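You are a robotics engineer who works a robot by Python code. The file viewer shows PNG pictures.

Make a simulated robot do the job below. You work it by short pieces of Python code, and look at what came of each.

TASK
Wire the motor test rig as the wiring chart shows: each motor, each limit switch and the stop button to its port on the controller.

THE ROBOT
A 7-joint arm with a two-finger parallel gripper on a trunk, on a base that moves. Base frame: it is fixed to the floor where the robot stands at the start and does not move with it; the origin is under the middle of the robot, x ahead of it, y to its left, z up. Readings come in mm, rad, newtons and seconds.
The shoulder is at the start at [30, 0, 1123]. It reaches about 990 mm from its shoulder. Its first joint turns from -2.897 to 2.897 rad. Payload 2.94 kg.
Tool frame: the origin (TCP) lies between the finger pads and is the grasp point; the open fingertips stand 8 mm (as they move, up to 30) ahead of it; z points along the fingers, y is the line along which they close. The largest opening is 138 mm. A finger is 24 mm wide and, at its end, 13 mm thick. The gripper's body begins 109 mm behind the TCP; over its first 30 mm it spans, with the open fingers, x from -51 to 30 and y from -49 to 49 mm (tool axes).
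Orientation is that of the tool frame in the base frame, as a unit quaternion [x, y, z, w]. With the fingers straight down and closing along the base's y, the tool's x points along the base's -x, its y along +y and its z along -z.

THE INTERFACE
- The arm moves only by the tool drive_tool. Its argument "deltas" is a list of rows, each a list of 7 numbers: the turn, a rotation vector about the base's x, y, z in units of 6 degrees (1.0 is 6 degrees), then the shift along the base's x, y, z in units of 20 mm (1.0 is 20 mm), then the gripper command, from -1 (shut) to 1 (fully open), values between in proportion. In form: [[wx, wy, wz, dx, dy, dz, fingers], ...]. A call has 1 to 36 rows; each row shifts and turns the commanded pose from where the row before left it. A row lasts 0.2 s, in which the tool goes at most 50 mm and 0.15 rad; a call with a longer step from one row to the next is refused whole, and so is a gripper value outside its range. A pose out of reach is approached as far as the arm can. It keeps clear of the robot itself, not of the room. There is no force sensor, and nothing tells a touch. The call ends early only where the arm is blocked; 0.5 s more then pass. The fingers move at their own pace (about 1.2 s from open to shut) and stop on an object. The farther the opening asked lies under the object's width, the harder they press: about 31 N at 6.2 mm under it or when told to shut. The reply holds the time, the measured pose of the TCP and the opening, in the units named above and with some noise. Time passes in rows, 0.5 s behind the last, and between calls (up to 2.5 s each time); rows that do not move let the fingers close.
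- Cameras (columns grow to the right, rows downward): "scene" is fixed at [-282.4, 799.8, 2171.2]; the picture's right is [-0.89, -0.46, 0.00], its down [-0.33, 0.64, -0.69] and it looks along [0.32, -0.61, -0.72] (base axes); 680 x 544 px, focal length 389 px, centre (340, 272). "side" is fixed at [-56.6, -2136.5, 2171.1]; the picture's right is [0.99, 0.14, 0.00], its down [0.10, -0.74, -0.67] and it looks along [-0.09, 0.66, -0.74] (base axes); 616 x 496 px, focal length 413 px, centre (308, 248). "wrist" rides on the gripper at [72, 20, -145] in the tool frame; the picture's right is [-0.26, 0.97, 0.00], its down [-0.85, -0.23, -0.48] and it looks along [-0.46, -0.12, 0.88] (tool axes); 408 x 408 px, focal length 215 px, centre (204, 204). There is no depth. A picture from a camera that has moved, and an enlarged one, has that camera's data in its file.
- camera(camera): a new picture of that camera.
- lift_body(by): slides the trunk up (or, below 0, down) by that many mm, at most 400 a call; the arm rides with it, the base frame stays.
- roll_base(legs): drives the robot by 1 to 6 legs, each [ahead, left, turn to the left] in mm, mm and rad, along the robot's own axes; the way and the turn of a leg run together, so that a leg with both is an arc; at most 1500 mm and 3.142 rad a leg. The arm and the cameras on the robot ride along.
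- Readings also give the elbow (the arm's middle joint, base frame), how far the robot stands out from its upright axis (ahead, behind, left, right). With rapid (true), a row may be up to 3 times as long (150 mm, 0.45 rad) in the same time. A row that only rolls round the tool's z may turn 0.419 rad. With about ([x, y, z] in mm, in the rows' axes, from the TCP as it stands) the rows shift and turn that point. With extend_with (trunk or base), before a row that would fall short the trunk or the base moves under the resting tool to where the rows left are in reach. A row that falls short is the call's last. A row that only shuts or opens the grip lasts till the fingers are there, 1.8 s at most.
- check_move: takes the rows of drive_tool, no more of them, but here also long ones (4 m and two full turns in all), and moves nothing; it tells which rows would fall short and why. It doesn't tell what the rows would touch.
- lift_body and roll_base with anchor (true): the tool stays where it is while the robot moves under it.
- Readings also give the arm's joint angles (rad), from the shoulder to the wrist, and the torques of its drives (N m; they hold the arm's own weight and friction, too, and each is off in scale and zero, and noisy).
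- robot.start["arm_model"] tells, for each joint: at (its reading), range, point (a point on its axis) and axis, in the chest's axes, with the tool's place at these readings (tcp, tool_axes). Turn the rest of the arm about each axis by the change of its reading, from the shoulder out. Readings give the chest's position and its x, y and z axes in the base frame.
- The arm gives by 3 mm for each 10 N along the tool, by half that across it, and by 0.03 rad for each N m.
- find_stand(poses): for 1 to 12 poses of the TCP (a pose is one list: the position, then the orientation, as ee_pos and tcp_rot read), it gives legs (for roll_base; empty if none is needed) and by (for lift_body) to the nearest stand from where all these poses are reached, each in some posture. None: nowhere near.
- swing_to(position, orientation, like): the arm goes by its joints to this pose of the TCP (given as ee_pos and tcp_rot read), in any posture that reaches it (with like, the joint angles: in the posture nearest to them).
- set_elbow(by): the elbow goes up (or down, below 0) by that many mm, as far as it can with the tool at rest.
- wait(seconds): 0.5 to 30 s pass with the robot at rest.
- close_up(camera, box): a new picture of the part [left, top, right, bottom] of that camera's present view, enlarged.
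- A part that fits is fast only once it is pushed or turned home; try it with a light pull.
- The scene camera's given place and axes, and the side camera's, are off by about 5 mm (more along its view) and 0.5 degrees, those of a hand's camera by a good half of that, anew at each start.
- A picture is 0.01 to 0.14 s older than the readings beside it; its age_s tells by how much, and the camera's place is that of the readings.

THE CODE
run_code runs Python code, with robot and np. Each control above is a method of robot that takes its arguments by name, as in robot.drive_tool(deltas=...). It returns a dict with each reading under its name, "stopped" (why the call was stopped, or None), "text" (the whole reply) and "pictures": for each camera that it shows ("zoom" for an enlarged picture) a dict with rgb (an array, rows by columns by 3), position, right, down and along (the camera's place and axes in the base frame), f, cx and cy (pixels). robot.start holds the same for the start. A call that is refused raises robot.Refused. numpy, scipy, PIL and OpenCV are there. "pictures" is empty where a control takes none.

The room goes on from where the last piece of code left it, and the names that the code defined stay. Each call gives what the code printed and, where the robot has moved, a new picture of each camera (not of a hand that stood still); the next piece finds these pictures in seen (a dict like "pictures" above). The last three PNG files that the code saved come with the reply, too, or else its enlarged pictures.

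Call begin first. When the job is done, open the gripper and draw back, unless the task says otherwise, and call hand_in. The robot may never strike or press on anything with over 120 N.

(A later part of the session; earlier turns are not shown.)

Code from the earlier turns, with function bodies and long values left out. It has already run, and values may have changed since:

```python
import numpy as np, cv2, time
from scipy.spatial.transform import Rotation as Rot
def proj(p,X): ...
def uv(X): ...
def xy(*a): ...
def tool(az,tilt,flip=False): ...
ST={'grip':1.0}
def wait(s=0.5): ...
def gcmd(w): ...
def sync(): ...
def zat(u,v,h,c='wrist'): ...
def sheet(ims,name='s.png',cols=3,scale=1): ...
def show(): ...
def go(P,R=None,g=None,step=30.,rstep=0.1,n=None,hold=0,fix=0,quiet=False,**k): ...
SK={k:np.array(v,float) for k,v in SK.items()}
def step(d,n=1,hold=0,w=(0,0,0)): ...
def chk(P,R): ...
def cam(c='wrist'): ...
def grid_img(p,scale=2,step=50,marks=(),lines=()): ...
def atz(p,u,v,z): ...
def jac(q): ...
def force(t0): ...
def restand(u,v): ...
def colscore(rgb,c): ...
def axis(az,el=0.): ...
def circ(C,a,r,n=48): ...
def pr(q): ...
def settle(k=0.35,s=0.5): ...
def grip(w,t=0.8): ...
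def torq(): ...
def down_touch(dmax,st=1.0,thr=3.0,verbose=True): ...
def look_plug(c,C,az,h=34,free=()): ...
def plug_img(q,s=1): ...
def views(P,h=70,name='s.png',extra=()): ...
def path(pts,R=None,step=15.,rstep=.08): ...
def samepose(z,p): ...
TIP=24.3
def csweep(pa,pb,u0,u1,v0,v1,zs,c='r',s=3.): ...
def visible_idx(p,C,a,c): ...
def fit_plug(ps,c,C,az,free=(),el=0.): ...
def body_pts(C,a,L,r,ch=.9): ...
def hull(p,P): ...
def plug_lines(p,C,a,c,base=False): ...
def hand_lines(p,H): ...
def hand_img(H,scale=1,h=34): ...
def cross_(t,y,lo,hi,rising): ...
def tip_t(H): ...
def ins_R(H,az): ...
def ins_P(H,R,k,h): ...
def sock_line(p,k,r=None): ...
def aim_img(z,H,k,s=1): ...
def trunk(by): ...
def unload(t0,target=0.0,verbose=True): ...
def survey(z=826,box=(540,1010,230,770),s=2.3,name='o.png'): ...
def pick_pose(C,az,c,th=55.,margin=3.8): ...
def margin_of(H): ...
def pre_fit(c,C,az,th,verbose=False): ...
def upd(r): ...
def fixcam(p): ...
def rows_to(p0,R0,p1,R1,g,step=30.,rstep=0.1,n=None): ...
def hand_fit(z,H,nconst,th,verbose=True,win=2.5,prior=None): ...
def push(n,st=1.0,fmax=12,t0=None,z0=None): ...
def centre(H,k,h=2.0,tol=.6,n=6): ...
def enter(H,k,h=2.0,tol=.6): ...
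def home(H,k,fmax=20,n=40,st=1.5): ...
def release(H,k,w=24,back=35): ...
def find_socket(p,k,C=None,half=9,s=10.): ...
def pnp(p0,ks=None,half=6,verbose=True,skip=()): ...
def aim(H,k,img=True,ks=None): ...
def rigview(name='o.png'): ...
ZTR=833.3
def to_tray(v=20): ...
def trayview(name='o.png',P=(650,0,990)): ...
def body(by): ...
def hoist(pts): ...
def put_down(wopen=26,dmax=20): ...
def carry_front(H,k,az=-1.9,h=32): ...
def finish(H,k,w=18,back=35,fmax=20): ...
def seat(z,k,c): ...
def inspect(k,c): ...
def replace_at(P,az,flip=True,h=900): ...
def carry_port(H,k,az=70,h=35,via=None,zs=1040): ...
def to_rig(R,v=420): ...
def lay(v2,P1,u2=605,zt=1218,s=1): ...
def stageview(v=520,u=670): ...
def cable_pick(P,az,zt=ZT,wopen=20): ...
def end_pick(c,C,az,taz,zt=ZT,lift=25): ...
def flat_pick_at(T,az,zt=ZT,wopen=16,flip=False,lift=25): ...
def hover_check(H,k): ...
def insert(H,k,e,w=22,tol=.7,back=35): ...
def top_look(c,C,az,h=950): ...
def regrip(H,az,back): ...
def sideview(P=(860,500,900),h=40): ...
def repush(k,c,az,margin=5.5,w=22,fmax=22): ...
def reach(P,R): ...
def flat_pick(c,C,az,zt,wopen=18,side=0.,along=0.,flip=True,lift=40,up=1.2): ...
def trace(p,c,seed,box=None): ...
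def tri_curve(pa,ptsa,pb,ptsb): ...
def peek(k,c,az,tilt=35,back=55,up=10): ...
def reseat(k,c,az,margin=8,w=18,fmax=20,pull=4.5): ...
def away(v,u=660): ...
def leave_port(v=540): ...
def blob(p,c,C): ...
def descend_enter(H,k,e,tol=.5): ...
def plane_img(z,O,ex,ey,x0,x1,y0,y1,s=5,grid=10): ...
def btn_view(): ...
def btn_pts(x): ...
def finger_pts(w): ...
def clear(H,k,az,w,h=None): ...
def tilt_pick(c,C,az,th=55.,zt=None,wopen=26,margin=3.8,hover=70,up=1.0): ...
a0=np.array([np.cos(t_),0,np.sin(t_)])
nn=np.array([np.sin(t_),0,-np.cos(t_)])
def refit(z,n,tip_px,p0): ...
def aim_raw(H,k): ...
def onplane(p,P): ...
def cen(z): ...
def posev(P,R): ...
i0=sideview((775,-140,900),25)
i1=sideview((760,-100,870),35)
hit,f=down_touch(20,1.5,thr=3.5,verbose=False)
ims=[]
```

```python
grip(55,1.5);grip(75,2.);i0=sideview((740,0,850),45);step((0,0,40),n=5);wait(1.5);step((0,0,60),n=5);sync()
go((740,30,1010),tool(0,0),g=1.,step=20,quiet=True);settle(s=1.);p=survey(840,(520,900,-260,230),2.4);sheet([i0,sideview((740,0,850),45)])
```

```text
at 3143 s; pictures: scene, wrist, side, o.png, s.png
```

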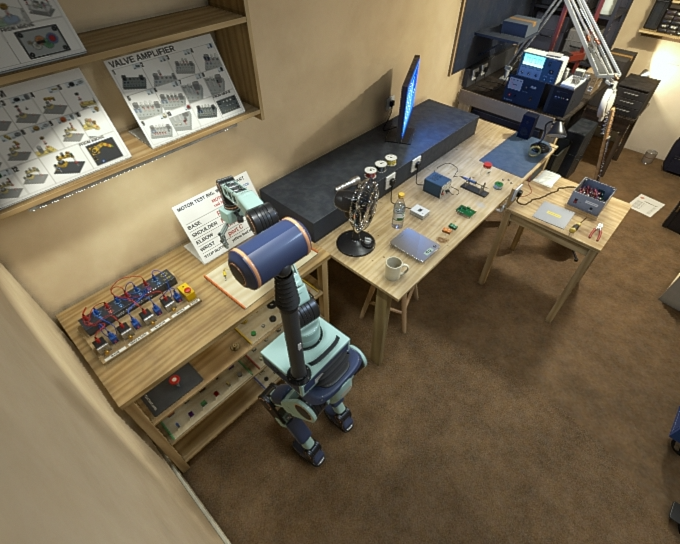

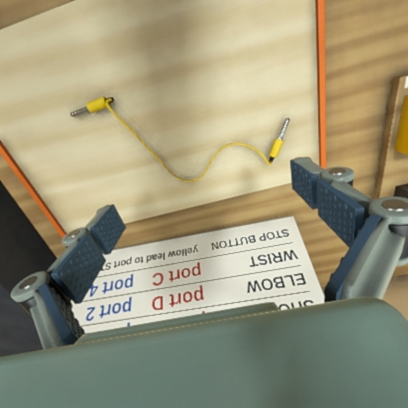

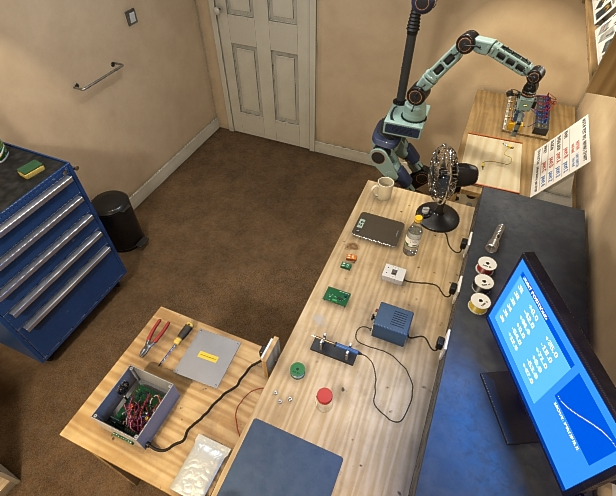

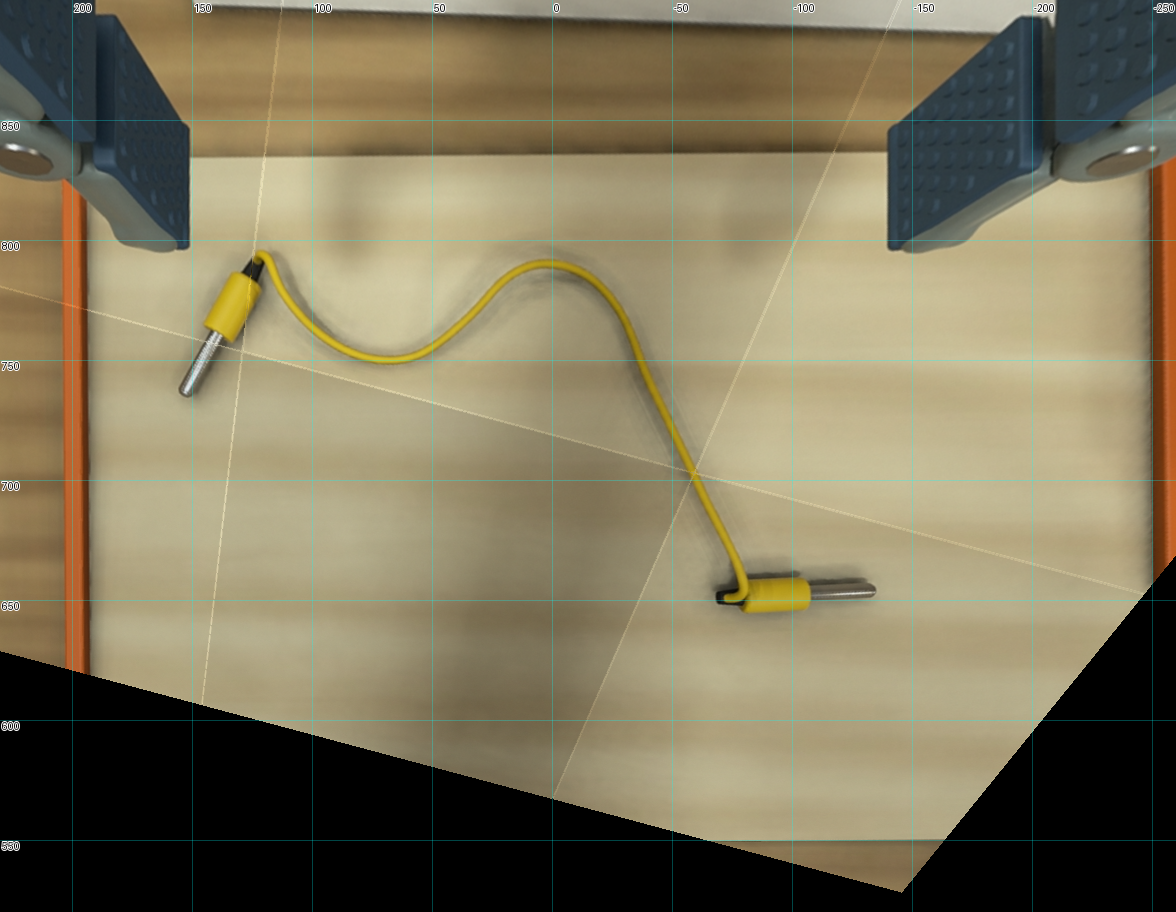

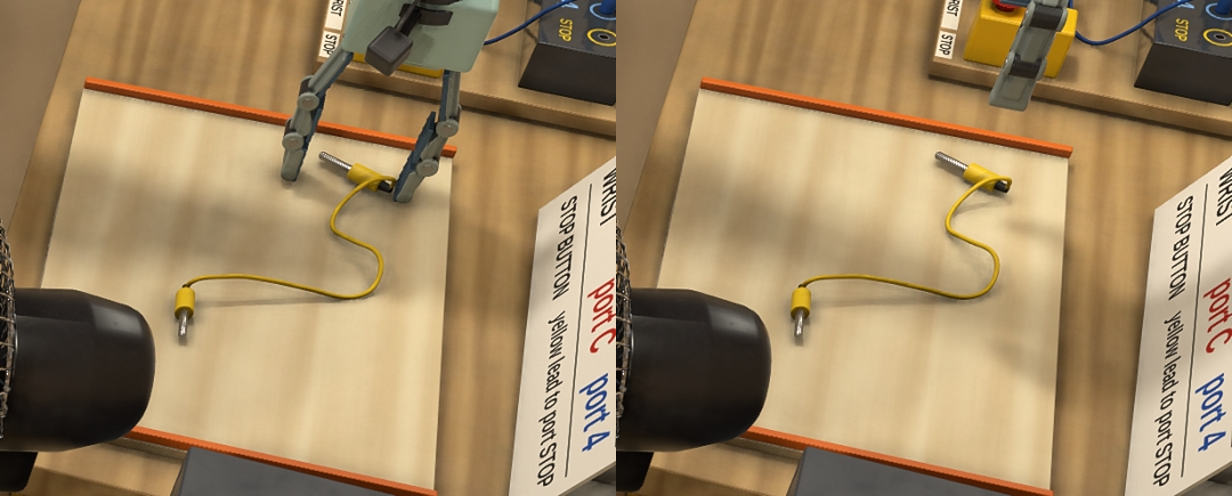

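```python
go((660,-70,1010),tool(60,0),g=gcmd(60),quiet=True)
r=go((652,-94,965),tool(-88,0,True),quiet=True);settle(.6,1.)
q=look_plug('y',[652,-94,ZTR+7],-88,42);pr(q);plug_img(q).save('s0.png')
assert q['rms']<1.2
P,R=pick_pose(q['C'],q['az'],'y',55.,4.2);print(chk(P+[0,0,70],R)['text'][:200])
go(P+[0,0,70],R,g=gcmd(26),step=20,quiet=True);settle(.6,1.);go(P+[0,0,28],step=10,quiet=True);settle(.6,1.)
q2=look_plug('y',q['C'],q['az'],42);pr(q2);sheet([plug_img(q2),q2['im'],sideview((655,-90,850),18)]);show()
```

```text
{'u': 652.09, 'v': -92.34, 'z': 840.3, 'az': -87.33, 'el': 0.0, 'L': 26.0, 'r': 6.8, 'rms': 0.39}
every row is in reach
{'u': 653.51, 'v': -92.18, 'z': 840.3, 'az': -90.91, 'el': 0.0, 'L': 26.0, 'r': 6.8, 'rms': 0.41}
t 3153.6 uv [651.94 -73.09 886.43] tilt 54.6 az -87.3 w 25.3 q [-0.1   0.55 -0.14  2.08 -1.23  0.96 -0.64] elb [ 435.23  171.75 1326.9 ] chest [ 193.44  154.22 1039.1 ]
at 3154 s; pictures: scene, wrist, side, s0.png, s.png
```

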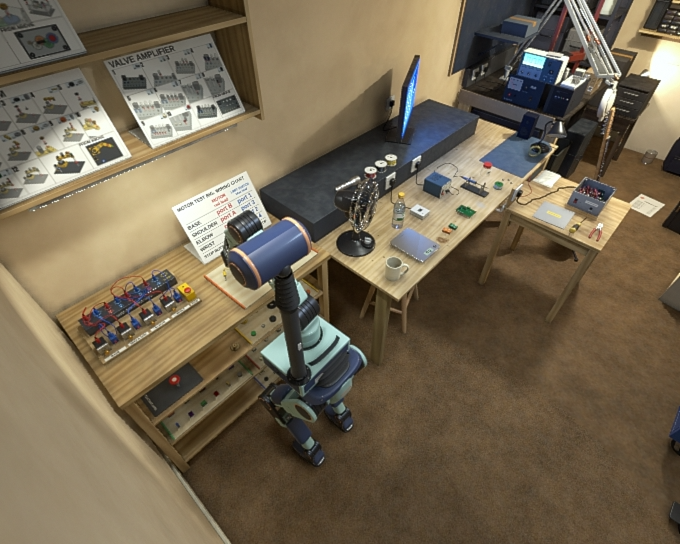

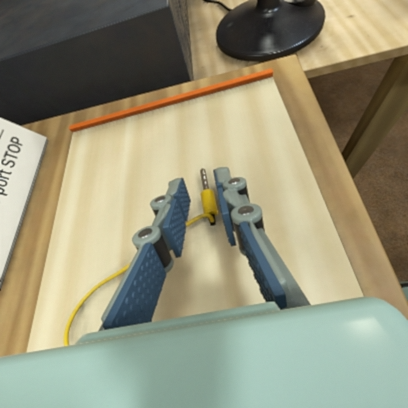

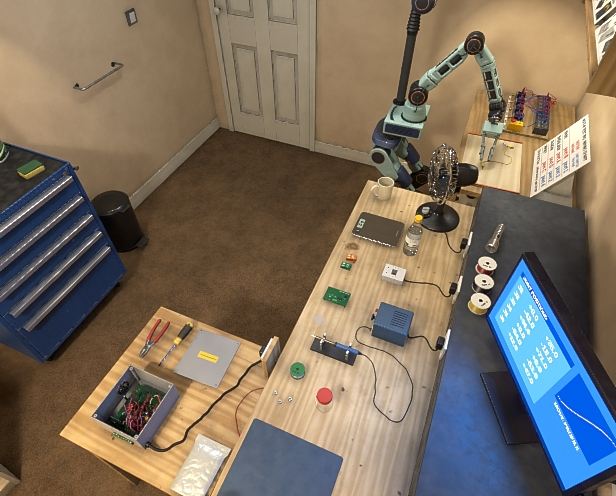

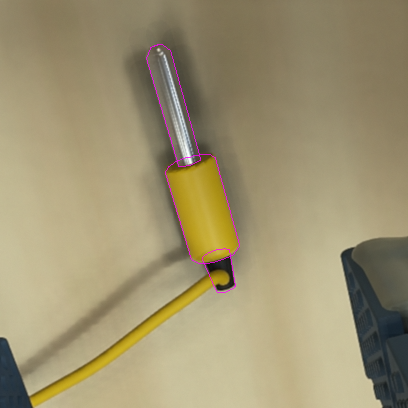

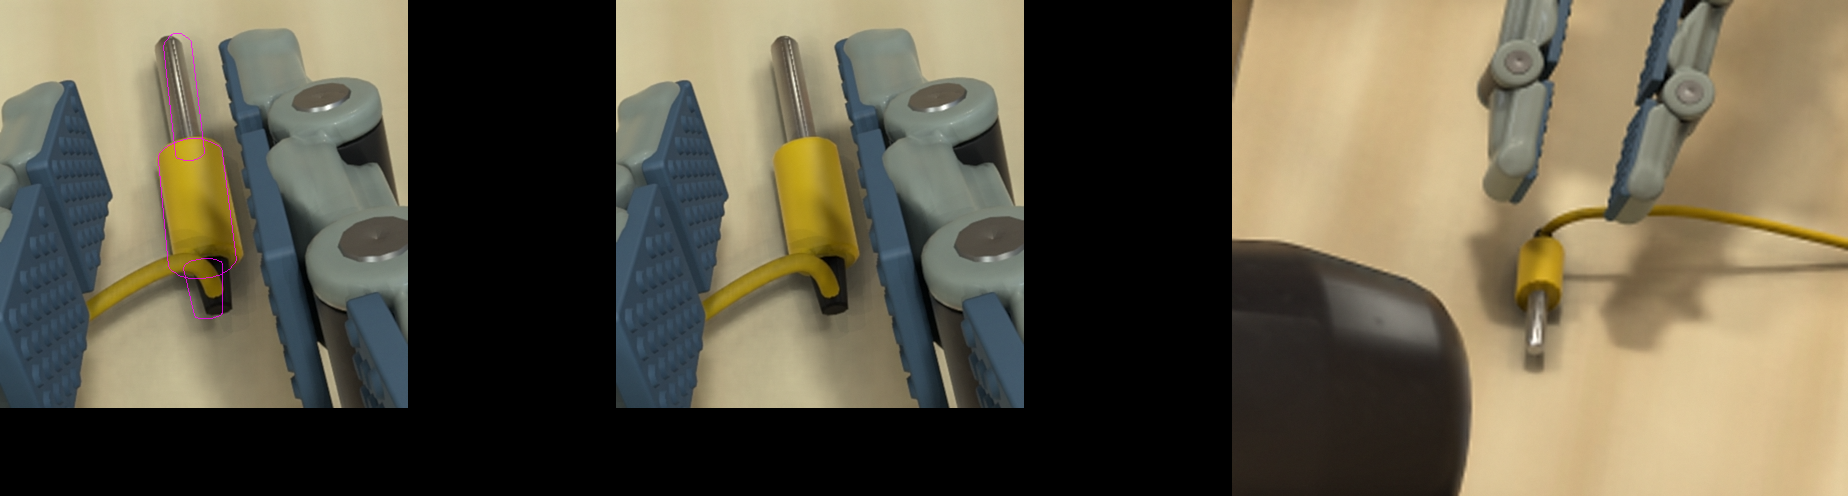

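```python
tcp=uv(q2['im']['tcp']);Pn=P+np.array([1.0,0,0]);step([Pn[0]-tcp[0],Pn[1]-tcp[1],0]);t0=torq()
step([0,0,Pn[2]+5-tcp[2]],n=8);wait(.8);print(force(t0));i0=zat(200,185,42)
hit,f=down_touch(10,thr=3.8,verbose=True);step((0,0,1.));wait(.8);print(uv(ST['p']),P)
p=cam();z=zat(200,185,42);t_=np.radians(55);Hp=dict(C=a0*(np.array([12,0,TIP])@a0+4.2-13)+nn*(-17.7+1.0-.7),a=a0,c='y',n=-17.4,th=55.)
sheet([i0,z,grid_img(z,1,0,lines=hand_lines(z,Hp))])
```

```text
[-1.67  1.62  2.19]
 touch [(860.6, 860.0, 0.5), (859.6, 859.7, 0.0), (858.6, 858.8, 0.3), (857.6, 857.4, 0.7), (856.6, 858.1, -1.0), (855.6, 857.8, -5.1)]
[652.01 -75.54 857.93] [651.25 -74.37 857.27]
at 3164 s; pictures: scene, wrist, side, s.png
```

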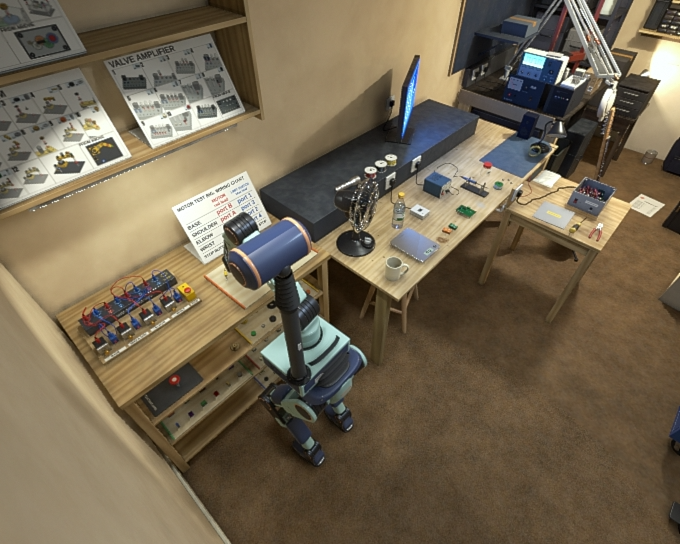

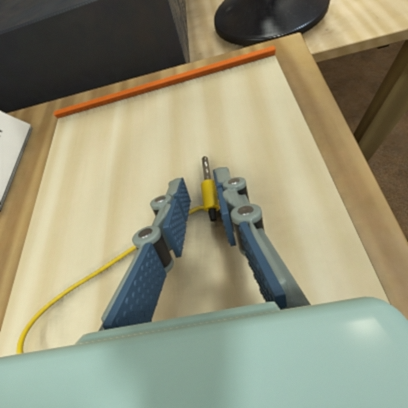

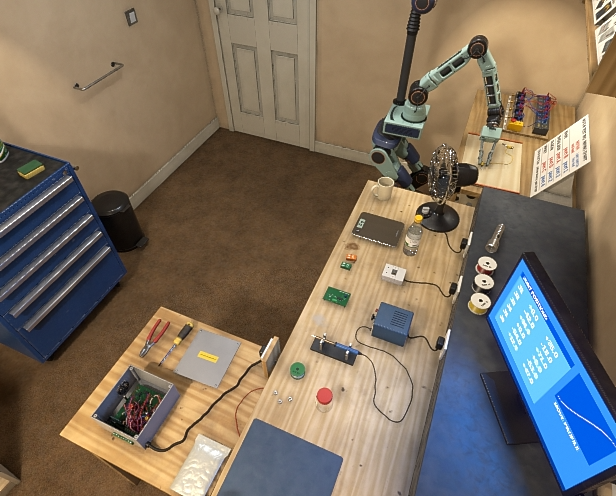

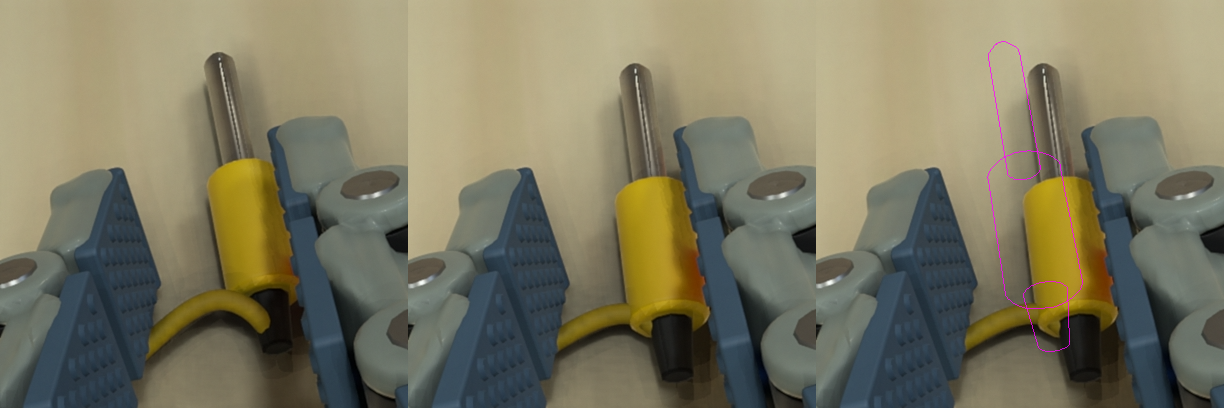

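```python
def yfit(H0,n,y=None,win=4.,h=42):
    p=cam();z=zat(200,185,h);H1=dict(H0)
    if y is not None: H1['C']=H1['C'].copy();H1['C'][1]=y
    H1=hand_fit(z,H1,n,55.,win=win);print(' margin %.1f'%margin_of(H1));return H1,z
H0=dict(Hp);H0['C']=Hp['C']-a0*6.5
H1,z=yfit(H0,-17.4,6.2);ims=[grid_img(z,1,0,lines=hand_lines(z,H1))]
back=4.2-float(H1['C']@a0+13-np.array([12,0,TIP])@a0);print(back)
step((0,0,2.));wait(.5);sh=uv(ST['R']@(-a0*back+np.array([0,2.5,0])));step([sh[0],sh[1],0],n=3);wait(.6)
hit,f=down_touch(8,thr=3.8,verbose=True);step((0,0,1.));wait(.8)
H2,z=yfit(Hp,-17.4,4.);ims+=[grid_img(z,1,0,lines=hand_lines(z,H2)),z];sheet(ims)
```

```text
hand C [-8.17  6.2  18.67] pitch 0.8 res [-0.  0.  0.] edge [19.4  7.7  1.7] wt [1. 1. 0.]
 margin -3.4
7.384324801831558
 touch [(857.6, 858.7, 0.9), (856.6, 857.3, 0.8), (855.6, 857.2, -2.4), (854.6, 857.1, -4.3)]
 hand C [-3.94  4.   24.72] pitch 0.0 res [0. 0. 0.] edge [0.1 1.5 0.3] wt [0. 0. 0.]
 margin 4.2
at 3172 s; pictures: scene, wrist, side, s.png
```

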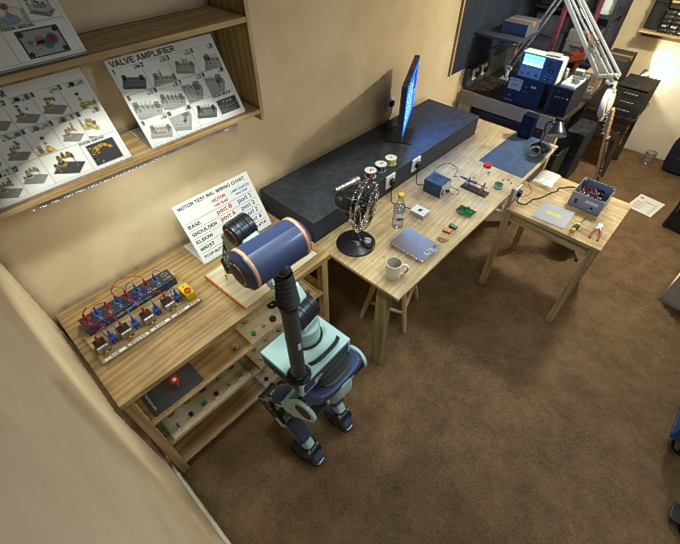

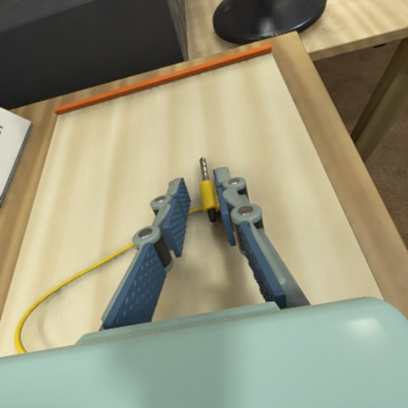

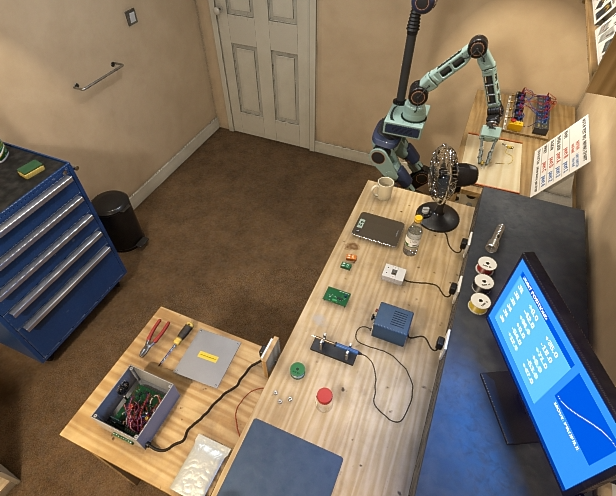

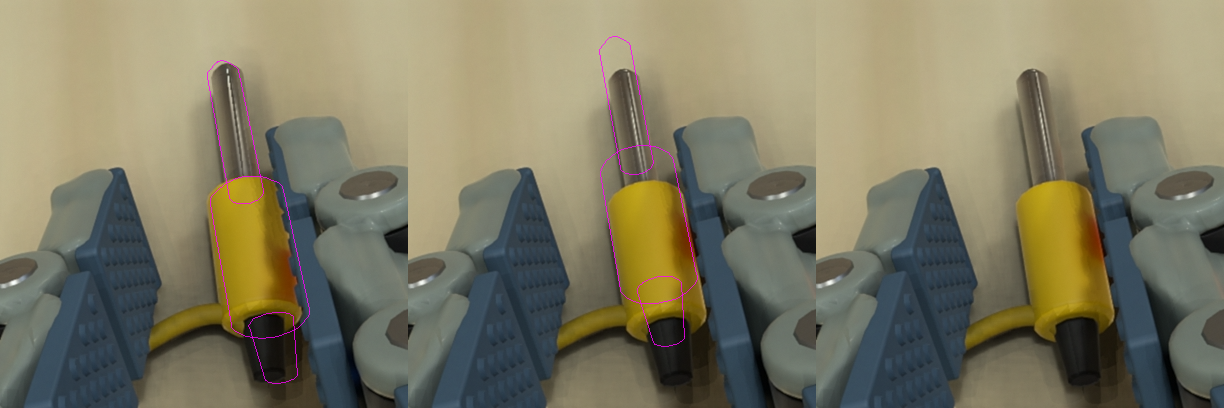

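```python
w=grip(0,1.2);nq=ZTR+7-uv(cam()['tcp'])[2];print(w,nq);step((0,0,30),n=5);wait(.8)
H0=dict(Hp);H0['C']=Hp['C']-a0*8.
H,z=yfit(H0,-17.2,0.);sheet([grid_img(z,1,0,lines=hand_lines(z,H)),z,sideview((655,-90,870),18)],cols=3,scale=.75);print(ST['r']['gripper_width'])
```

```text
14.0 -15.759341099890776
 hand C [-9.13  0.   16.95] pitch 1.3 res [-0.01  0.01  0.  ] edge [16.6  7.7  0.3] wt [1. 1. 0.]
 margin -5.4
14.0
at 3178 s; pictures: scene, wrist, side, s.png
```

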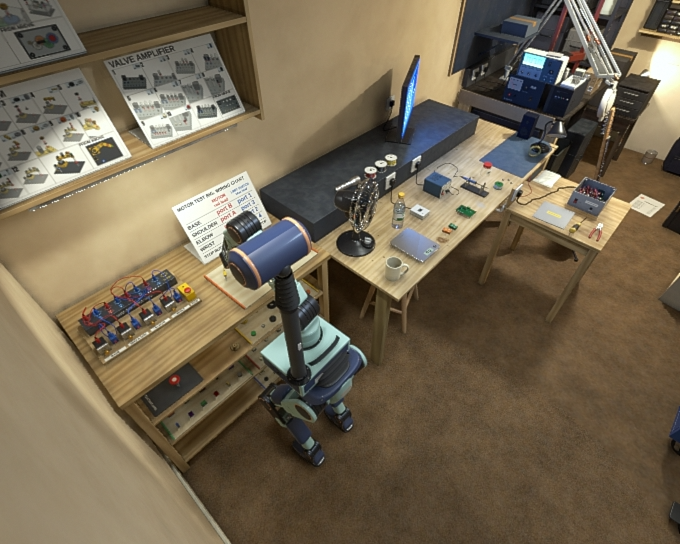

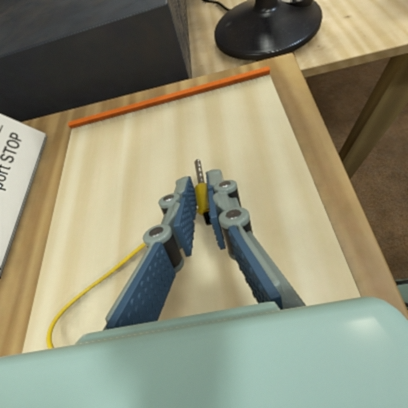

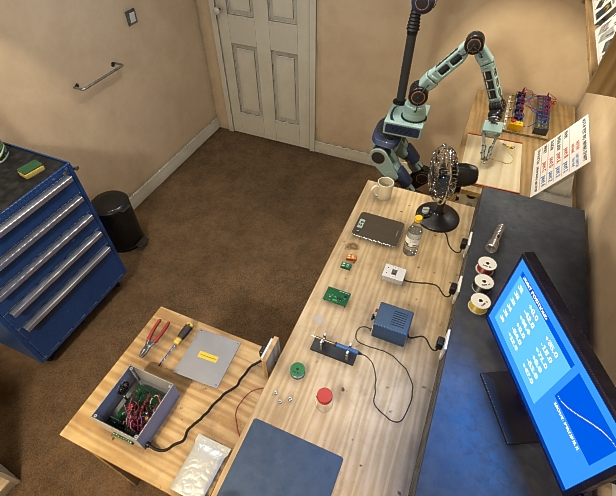

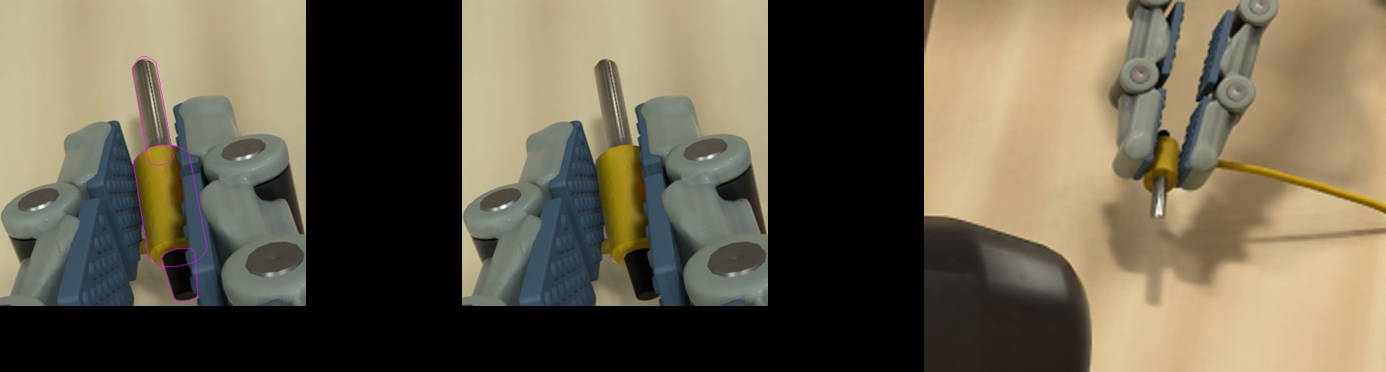

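```python
import inspect as _insp
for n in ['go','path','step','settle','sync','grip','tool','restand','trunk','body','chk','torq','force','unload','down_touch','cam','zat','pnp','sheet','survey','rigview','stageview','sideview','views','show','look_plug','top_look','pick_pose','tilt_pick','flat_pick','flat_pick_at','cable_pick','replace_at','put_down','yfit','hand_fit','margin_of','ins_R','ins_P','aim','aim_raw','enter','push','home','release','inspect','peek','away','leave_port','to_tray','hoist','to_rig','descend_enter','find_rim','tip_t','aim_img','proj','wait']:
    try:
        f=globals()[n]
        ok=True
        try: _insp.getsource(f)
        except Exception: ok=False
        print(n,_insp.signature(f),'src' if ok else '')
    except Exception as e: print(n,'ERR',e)
print(ST.keys()); print(uv(ST['p']),uv(ST['pc']))
rigview()
```

```text
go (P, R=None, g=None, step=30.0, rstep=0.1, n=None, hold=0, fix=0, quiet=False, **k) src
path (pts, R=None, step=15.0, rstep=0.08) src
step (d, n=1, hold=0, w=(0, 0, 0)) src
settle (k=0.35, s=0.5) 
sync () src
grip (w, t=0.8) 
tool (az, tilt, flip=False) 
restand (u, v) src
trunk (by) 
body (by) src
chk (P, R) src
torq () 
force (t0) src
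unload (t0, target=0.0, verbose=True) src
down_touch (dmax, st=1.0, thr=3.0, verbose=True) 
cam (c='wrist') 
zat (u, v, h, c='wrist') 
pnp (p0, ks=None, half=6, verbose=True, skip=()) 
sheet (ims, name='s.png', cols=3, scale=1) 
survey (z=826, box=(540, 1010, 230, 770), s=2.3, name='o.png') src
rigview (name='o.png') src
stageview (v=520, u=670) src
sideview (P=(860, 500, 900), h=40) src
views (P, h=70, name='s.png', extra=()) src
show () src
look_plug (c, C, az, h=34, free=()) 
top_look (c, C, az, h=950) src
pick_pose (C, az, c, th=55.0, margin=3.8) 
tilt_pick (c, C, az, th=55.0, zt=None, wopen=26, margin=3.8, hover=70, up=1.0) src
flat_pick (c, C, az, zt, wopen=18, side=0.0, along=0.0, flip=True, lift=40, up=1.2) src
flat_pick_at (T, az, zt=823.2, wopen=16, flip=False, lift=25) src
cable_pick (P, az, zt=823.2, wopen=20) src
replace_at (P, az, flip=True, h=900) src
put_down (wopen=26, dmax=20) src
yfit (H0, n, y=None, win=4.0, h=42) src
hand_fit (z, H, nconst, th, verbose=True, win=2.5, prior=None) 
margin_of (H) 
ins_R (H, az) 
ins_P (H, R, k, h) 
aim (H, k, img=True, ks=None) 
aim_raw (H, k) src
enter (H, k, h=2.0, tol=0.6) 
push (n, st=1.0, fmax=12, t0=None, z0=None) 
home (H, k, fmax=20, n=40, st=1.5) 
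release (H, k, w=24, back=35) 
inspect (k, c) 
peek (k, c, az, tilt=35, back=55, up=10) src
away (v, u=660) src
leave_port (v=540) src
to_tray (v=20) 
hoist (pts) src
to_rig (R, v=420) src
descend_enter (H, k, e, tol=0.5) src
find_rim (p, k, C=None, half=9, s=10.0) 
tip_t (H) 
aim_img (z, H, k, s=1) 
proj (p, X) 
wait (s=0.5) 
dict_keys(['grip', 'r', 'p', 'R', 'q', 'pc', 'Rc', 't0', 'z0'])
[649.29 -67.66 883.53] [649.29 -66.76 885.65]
at 3182 s; pictures: o.png
```

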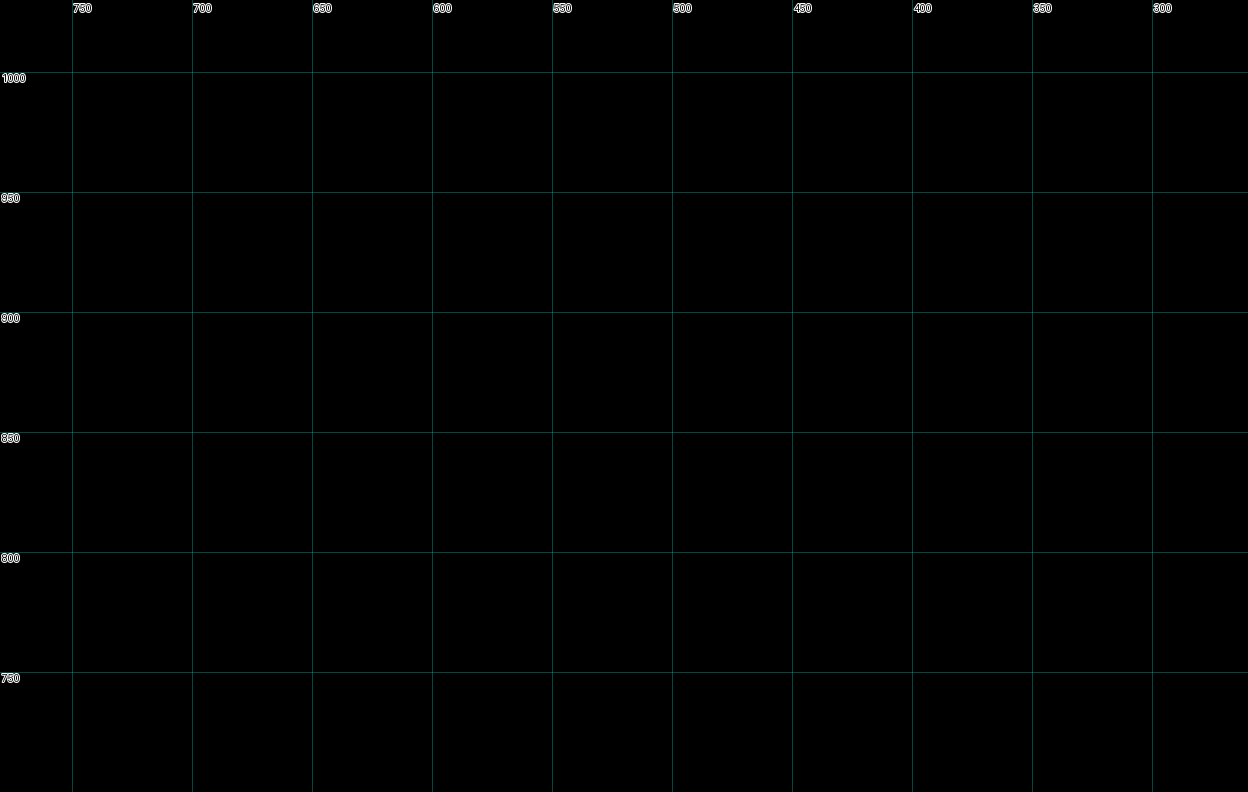

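```python
sc=cam('scene');sd=cam('side');w=cam()
z1=zat(*proj(sc,xy(720,150,850)),90,'scene');z2=zat(*proj(sd,xy(720,150,850)),70,'side')
sheet([w,z1,z2])
```

```text
at 3185 s; pictures: none, as the robot has not moved
```

View s.png

```text
The path s.png is not an absolute path, it should start with `/`. Maybe you meant /s.png?
```

```python
print(w['rgb'].shape,z1['rgb'].shape,z2['rgb'].shape)
sheet([z1,z2,w],cols=2)
print(ST['r']['text'][:1500])
```

```text
(408, 408, 3) (544, 680, 3) (496, 616, 3)
t: 3176.7
ee_pos: [615.9, -215.6, 882.6]
tcp_rot: [-0.565, 0.685, -0.292, -0.356]
gripper_width: 14.0
joint angles: [-0.115, 0.546, -0.134, 2.087, -1.22, 0.97, -0.635]
joint torques: [0.1, -14.38, -1.29, -4.86, -0.6, 1.39, 0.02]
elbow: [467.5, 69.8, 1331.4]
trunk travel left (down, up): [-260.0, 194.0]
robot x, y, heading: [223.7, 102.0, -0.226]
stands out: [499.0, 283.0, 283.0, 283.0]
chest position: [224.1, 104.8, 1039.1]
chest axes: [[0.9741, -0.2263, 0.0], [0.2263, 0.9741, 0.0], [0.0, 0.0, 1.0]]
at 3185 s; pictures: s.png
```

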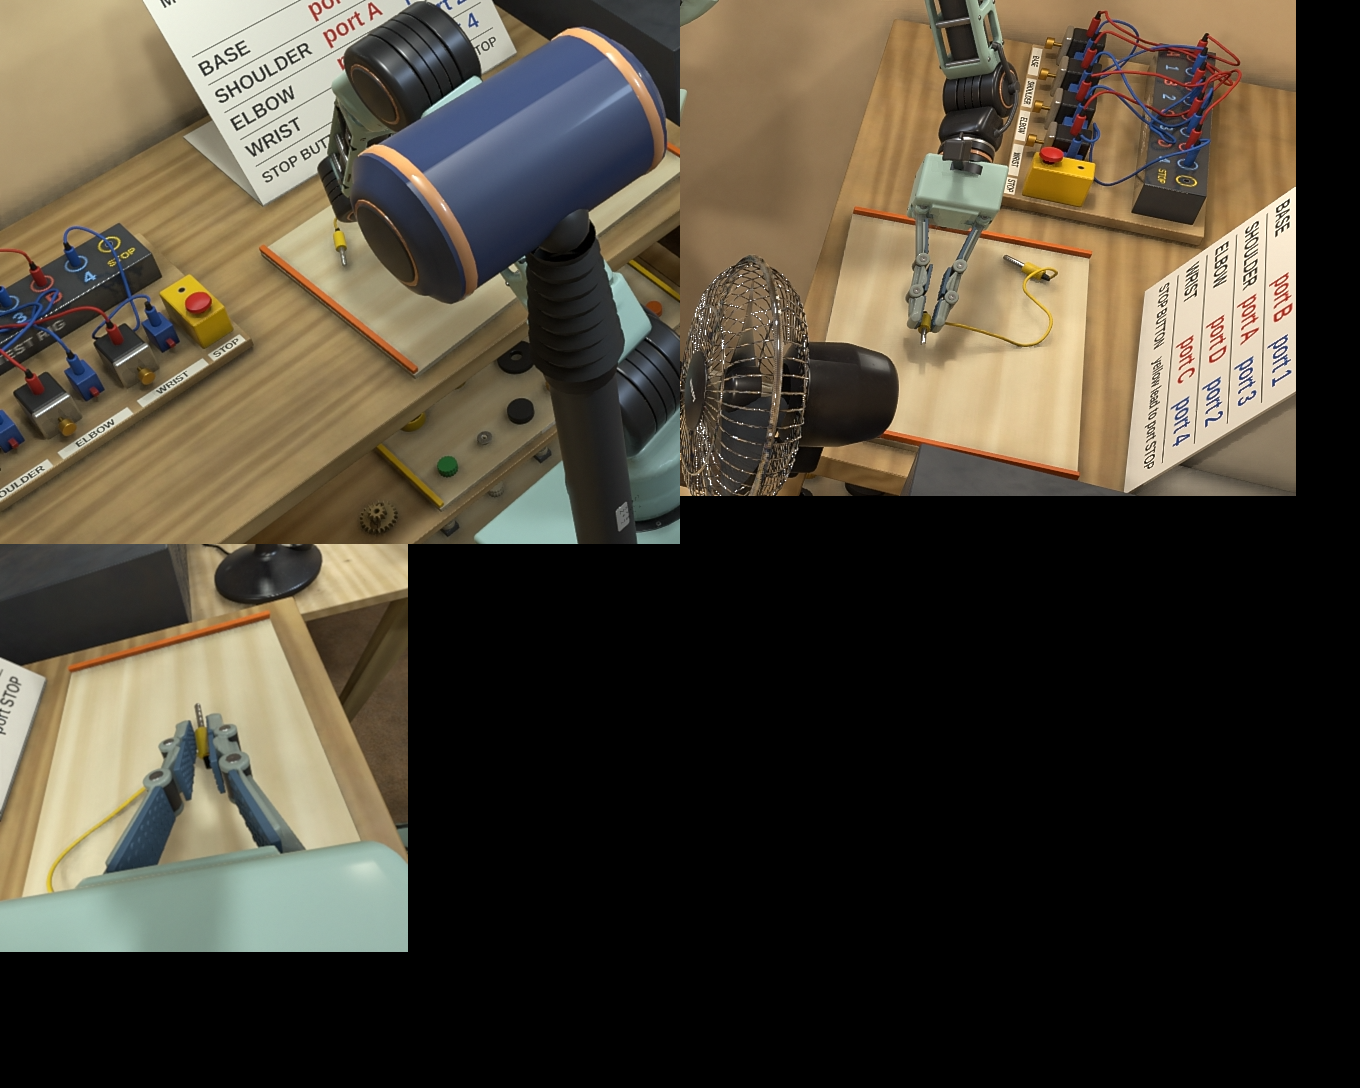

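```python
for az in (-90,-60,-30,0,30,60,90,180):
    R=ins_R(H,az);print(az,uv(R[:,2]).round(2),uv(R[:,0]).round(2),'h-22',clear(H,'stop',az,14,-22),'w20',clear(H,'stop',az,20,-22))
print(uv(ST['R'][:,2]),uv(ST['R'][:,0]))
R=ins_R(H,0);print(np.degrees(np.linalg.norm(Rot.from_matrix(R@ST['R'].T).as_rotvec())),uv(Rot.from_matrix(R@ST['R'].T).as_rotvec()))
R=ins_R(H,-60);print(np.degrees(np.linalg.norm(Rot.from_matrix(R@ST['R'].T).as_rotvec())),uv(Rot.from_matrix(R@ST['R'].T).as_rotvec()))
print(chk((700,100,980),ins_R(H,0))['text'])
print(chk(ins_P(H,ins_R(H,0),'stop',40),ins_R(H,0))['text'])
print(ins_P(H,ins_R(H,0),'stop',0),tip_t(H))
```

```text
-90 [ 0.   -0.59 -0.81] [-0.    0.81 -0.59] h-22 {'button': np.float64(5.8), 'stopbox': np.float64(2.2), 'mWplug': np.float64(36.1), 'mW': np.float64(45.8), 'lWplug': np.float64(4.4)} w20 {'button': np.float64(2.8), 'stopbox': np.float64(2.2), 'mWplug': np.float64(36.5), 'mW': np.float64(45.8), 'lWplug': np.float64(5.4)}
-60 [ 0.3  -0.51 -0.81] [-0.4   0.7  -0.59] h-22 {'button': np.float64(0.0), 'stopbox': np.float64(2.2), 'mWplug': np.float64(31.9), 'mW': np.float64(38.7), 'lWplug': np.float64(3.7)} w20 {'button': np.float64(0.0), 'stopbox': np.float64(2.2), 'mWplug': np.float64(31.4), 'mW': np.float64(37.7), 'lWplug': np.float64(4.1)}
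-30 [ 0.51 -0.3  -0.81] [-0.7   0.4  -0.59] h-22 {'button': np.float64(0.0), 'stopbox': np.float64(2.2), 'mWplug': np.float64(40.9), 'mW': np.float64(40.1), 'lWplug': np.float64(0.1)} w20 {'button': np.float64(0.0), 'stopbox': np.float64(2.2), 'mWplug': np.float64(38.1), 'mW': np.float64(38.3), 'lWplug': np.float64(0.0)}
0 [ 0.59 -0.   -0.81] [-0.81  0.   -0.59] h-22 {'button': np.float64(3.8), 'stopbox': np.float64(2.2), 'mWplug': np.float64(56.0), 'mW': np.float64(49.8), 'lWplug': np.float64(16.5)} w20 {'button': np.float64(4.7), 'stopbox': np.float64(2.2), 'mWplug': np.float64(53.0), 'mW': np.float64(46.8), 'lWplug': np.float64(13.8)}
30 [ 0.51  0.3  -0.81] [-0.7  -0.4  -0.59] h-22 {'button': np.float64(0.0), 'stopbox': np.float64(2.2), 'mWplug': np.float64(64.2), 'mW': np.float64(52.0), 'lWplug': np.float64(18.7)} w20 {'button': np.float64(0.0), 'stopbox': np.float64(2.2), 'mWplug': np.float64(61.5), 'mW': np.float64(49.6), 'lWplug': np.float64(15.9)}
60 [ 0.3   0.51 -0.81] [-0.4  -0.7  -0.59] h-22 {'button': np.float64(0.4), 'stopbox': np.float64(2.2), 'mWplug': np.float64(68.8), 'mW': np.float64(56.7), 'lWplug': np.float64(23.0)} w20 {'button': np.float64(0.0), 'stopbox': np.float64(2.2), 'mWplug': np.float64(67.5), 'mW': np.float64(55.2), 'lWplug': np.float64(22.0)}
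90 [ 0.    0.59 -0.81] [-0.   -0.81 -0.59] h-22 {'button': np.float64(6.0), 'stopbox': np.float64(2.2), 'mWplug': np.float64(77.9), 'mW': np.float64(65.4), 'lWplug': np.float64(31.9)} w20 {'button': np.float64(3.0), 'stopbox': np.float64(2.2), 'mWplug': np.float64(77.9), 'mW': np.float64(65.4), 'lWplug': np.float64(31.9)}
180 [-0.59  0.   -0.81] [ 0.81 -0.   -0.59] h-22 {'button': np.float64(19.9), 'stopbox': np.float64(2.2), 'mWplug': np.float64(60.4), 'mW': np.float64(49.9), 'lWplug': np.float64(18.9)} w20 {'button': np.float64(20.5), 'stopbox': np.float64(2.2), 'mWplug': np.float64(57.6), 'mW': np.float64(46.9), 'lWplug': np.float64(15.9)}
[ 0.03 -0.82 -0.58] [ 0.03 -0.58  0.82]
122.12492571212721 [ 1.25 -1.2  -1.23]
160.90312314196396 [ 0.57 -1.95 -1.94]
every row is in reach
every row is in reach
[786.21 321.26 935.73] [16.13  0.   51.37]
at 3188 s; pictures: scene, wrist, side
```

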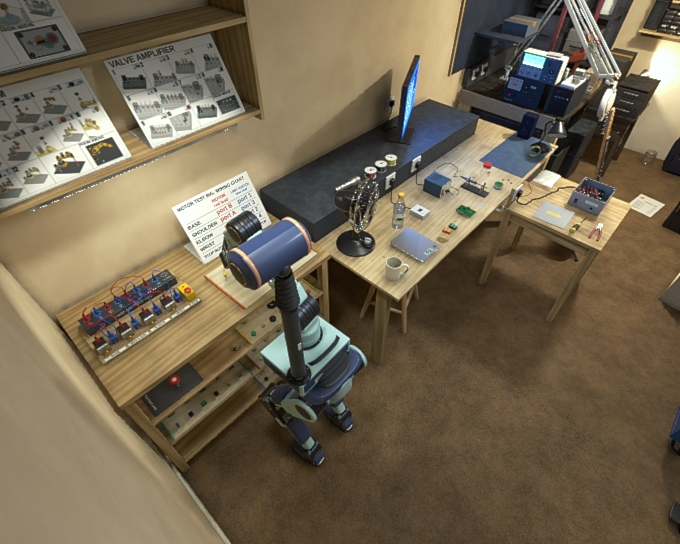

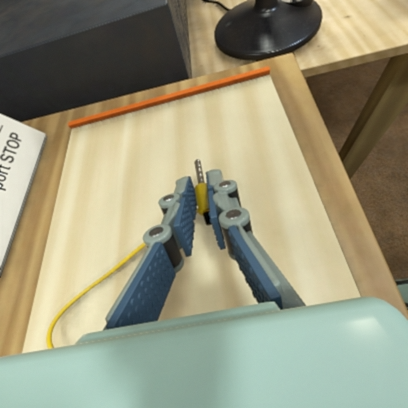

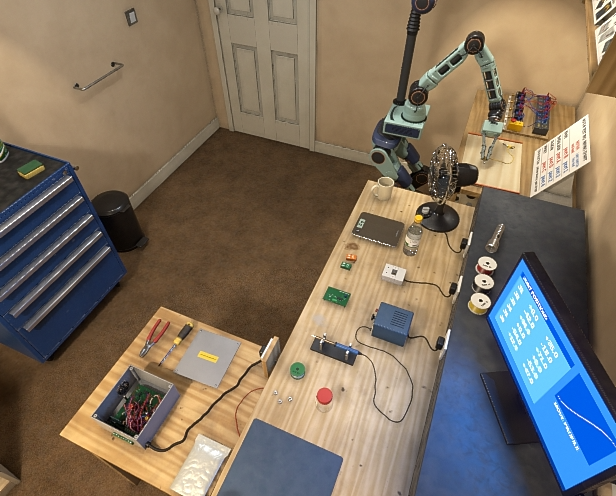

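```python
for h in (-10,-12,-14,-16,-18): print(h,clear(H,'stop',0,14,h),clear(H,'stop',0,20,h)['button'])
R=ins_R(H,0)
wait(.5);sync()
go((655,-50,945),step=12,quiet=True)
go((680,90,975),R,step=12,rstep=.07,quiet=True);settle(s=.8);show()
p=cam();z=zat(200,185,42)
H1=hand_fit(z,H,H['n'],55.,win=3.)
views((720,150,880),70,extra=[p,grid_img(z,1,0,lines=hand_lines(z,H))])
```

```text
-10 {'button': np.float64(10.6), 'stopbox': np.float64(14.2), 'mWplug': np.float64(58.1), 'mW': np.float64(52.0), 'lWplug': np.float64(18.0)} 11.4
-12 {'button': np.float64(9.5), 'stopbox': np.float64(12.2), 'mWplug': np.float64(57.7), 'mW': np.float64(51.4), 'lWplug': np.float64(17.8)} 10.3
-14 {'button': np.float64(8.4), 'stopbox': np.float64(10.2), 'mWplug': np.float64(57.3), 'mW': np.float64(50.9), 'lWplug': np.float64(17.6)} 9.2
-16 {'button': np.float64(7.2), 'stopbox': np.float64(8.2), 'mWplug': np.float64(56.9), 'mW': np.float64(50.6), 'lWplug': np.float64(17.4)} 8.1
-18 {'button': np.float64(6.0), 'stopbox': np.float64(6.2), 'mWplug': np.float64(56.5), 'mW': np.float64(50.2), 'lWplug': np.float64(17.3)} 6.9
t 3201.0 uv [678.2   90.82 977.32] tilt 36.2 az -0.5 w 14.0 q [ 0.1  -0.06 -0.11  2.34  0.44  0.26 -0.59] elb [ 236.55  146.88 1398.8 ] chest [ 193.44  154.22 1039.1 ]
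 hand C [-9.2   0.   16.85] pitch 2.1 res [ 0.   -0.08  0.07] edge [ 7.7 13.8  9.5] wt [1 1 1]
at 3201 s; pictures: scene, wrist, side, s.png
```

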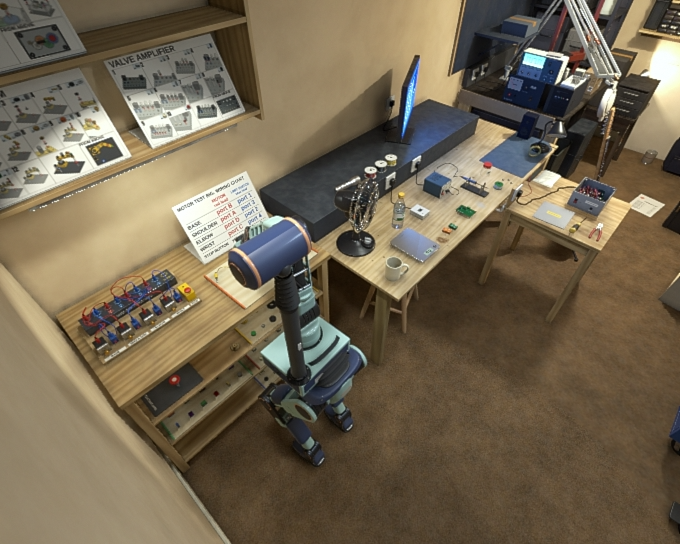

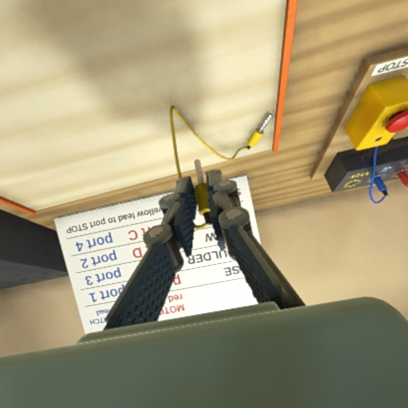

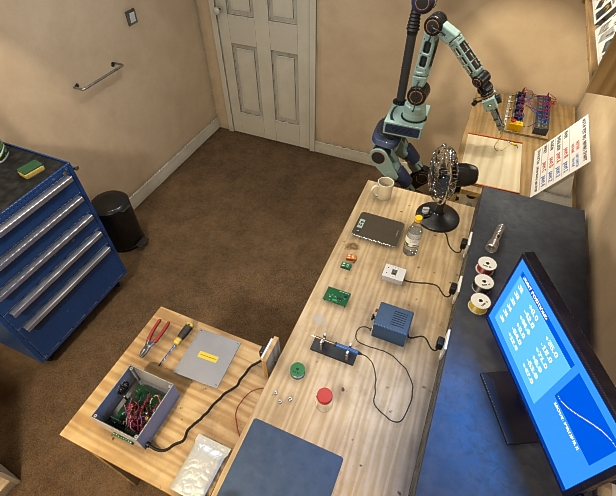

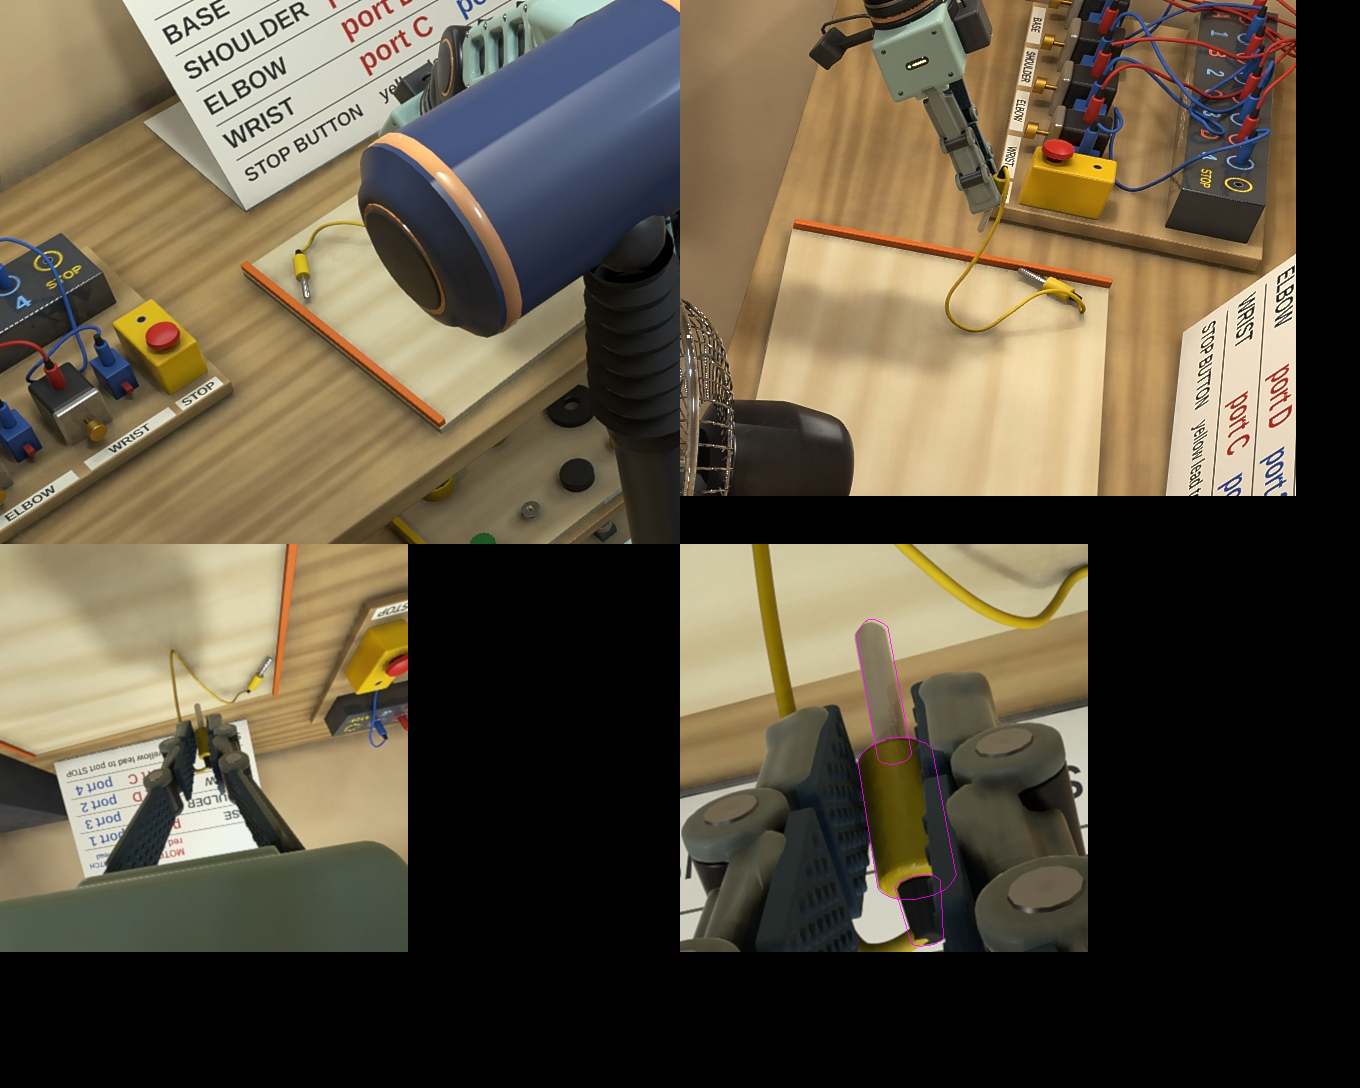

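```python
R=ins_R(H,0);T=ins_P(H,R,'stop',35);print(T)
path([(760,200,985),(T[0],T[1]-30,980),T],step=10);settle(s=1.);show()
p=cam();e,s_=aim_raw(H,'stop');z=zat(*proj(p,xy(SK['stop']+[0,0,12])),50)
views((800,280,890),50,extra=[p,aim_img(z,H,'stop')])
```

```text
[786.21 321.26 970.73]
t 3207.9 uv [784.04 323.76 971.52] tilt 36.2 az -0.5 w 14.0 q [-0.47  0.29 -0.09  1.93 -0.57  0.4   0.88] elb [ 343.63  211.46 1373.7 ] chest [ 193.44  154.22 1039.1 ]
 raw tip-hole [-1.21  1.81 35.76] score 0.93 hole [-1.05  0.16  0.  ]
at 3208 s; pictures: scene, wrist, side, s.png
```

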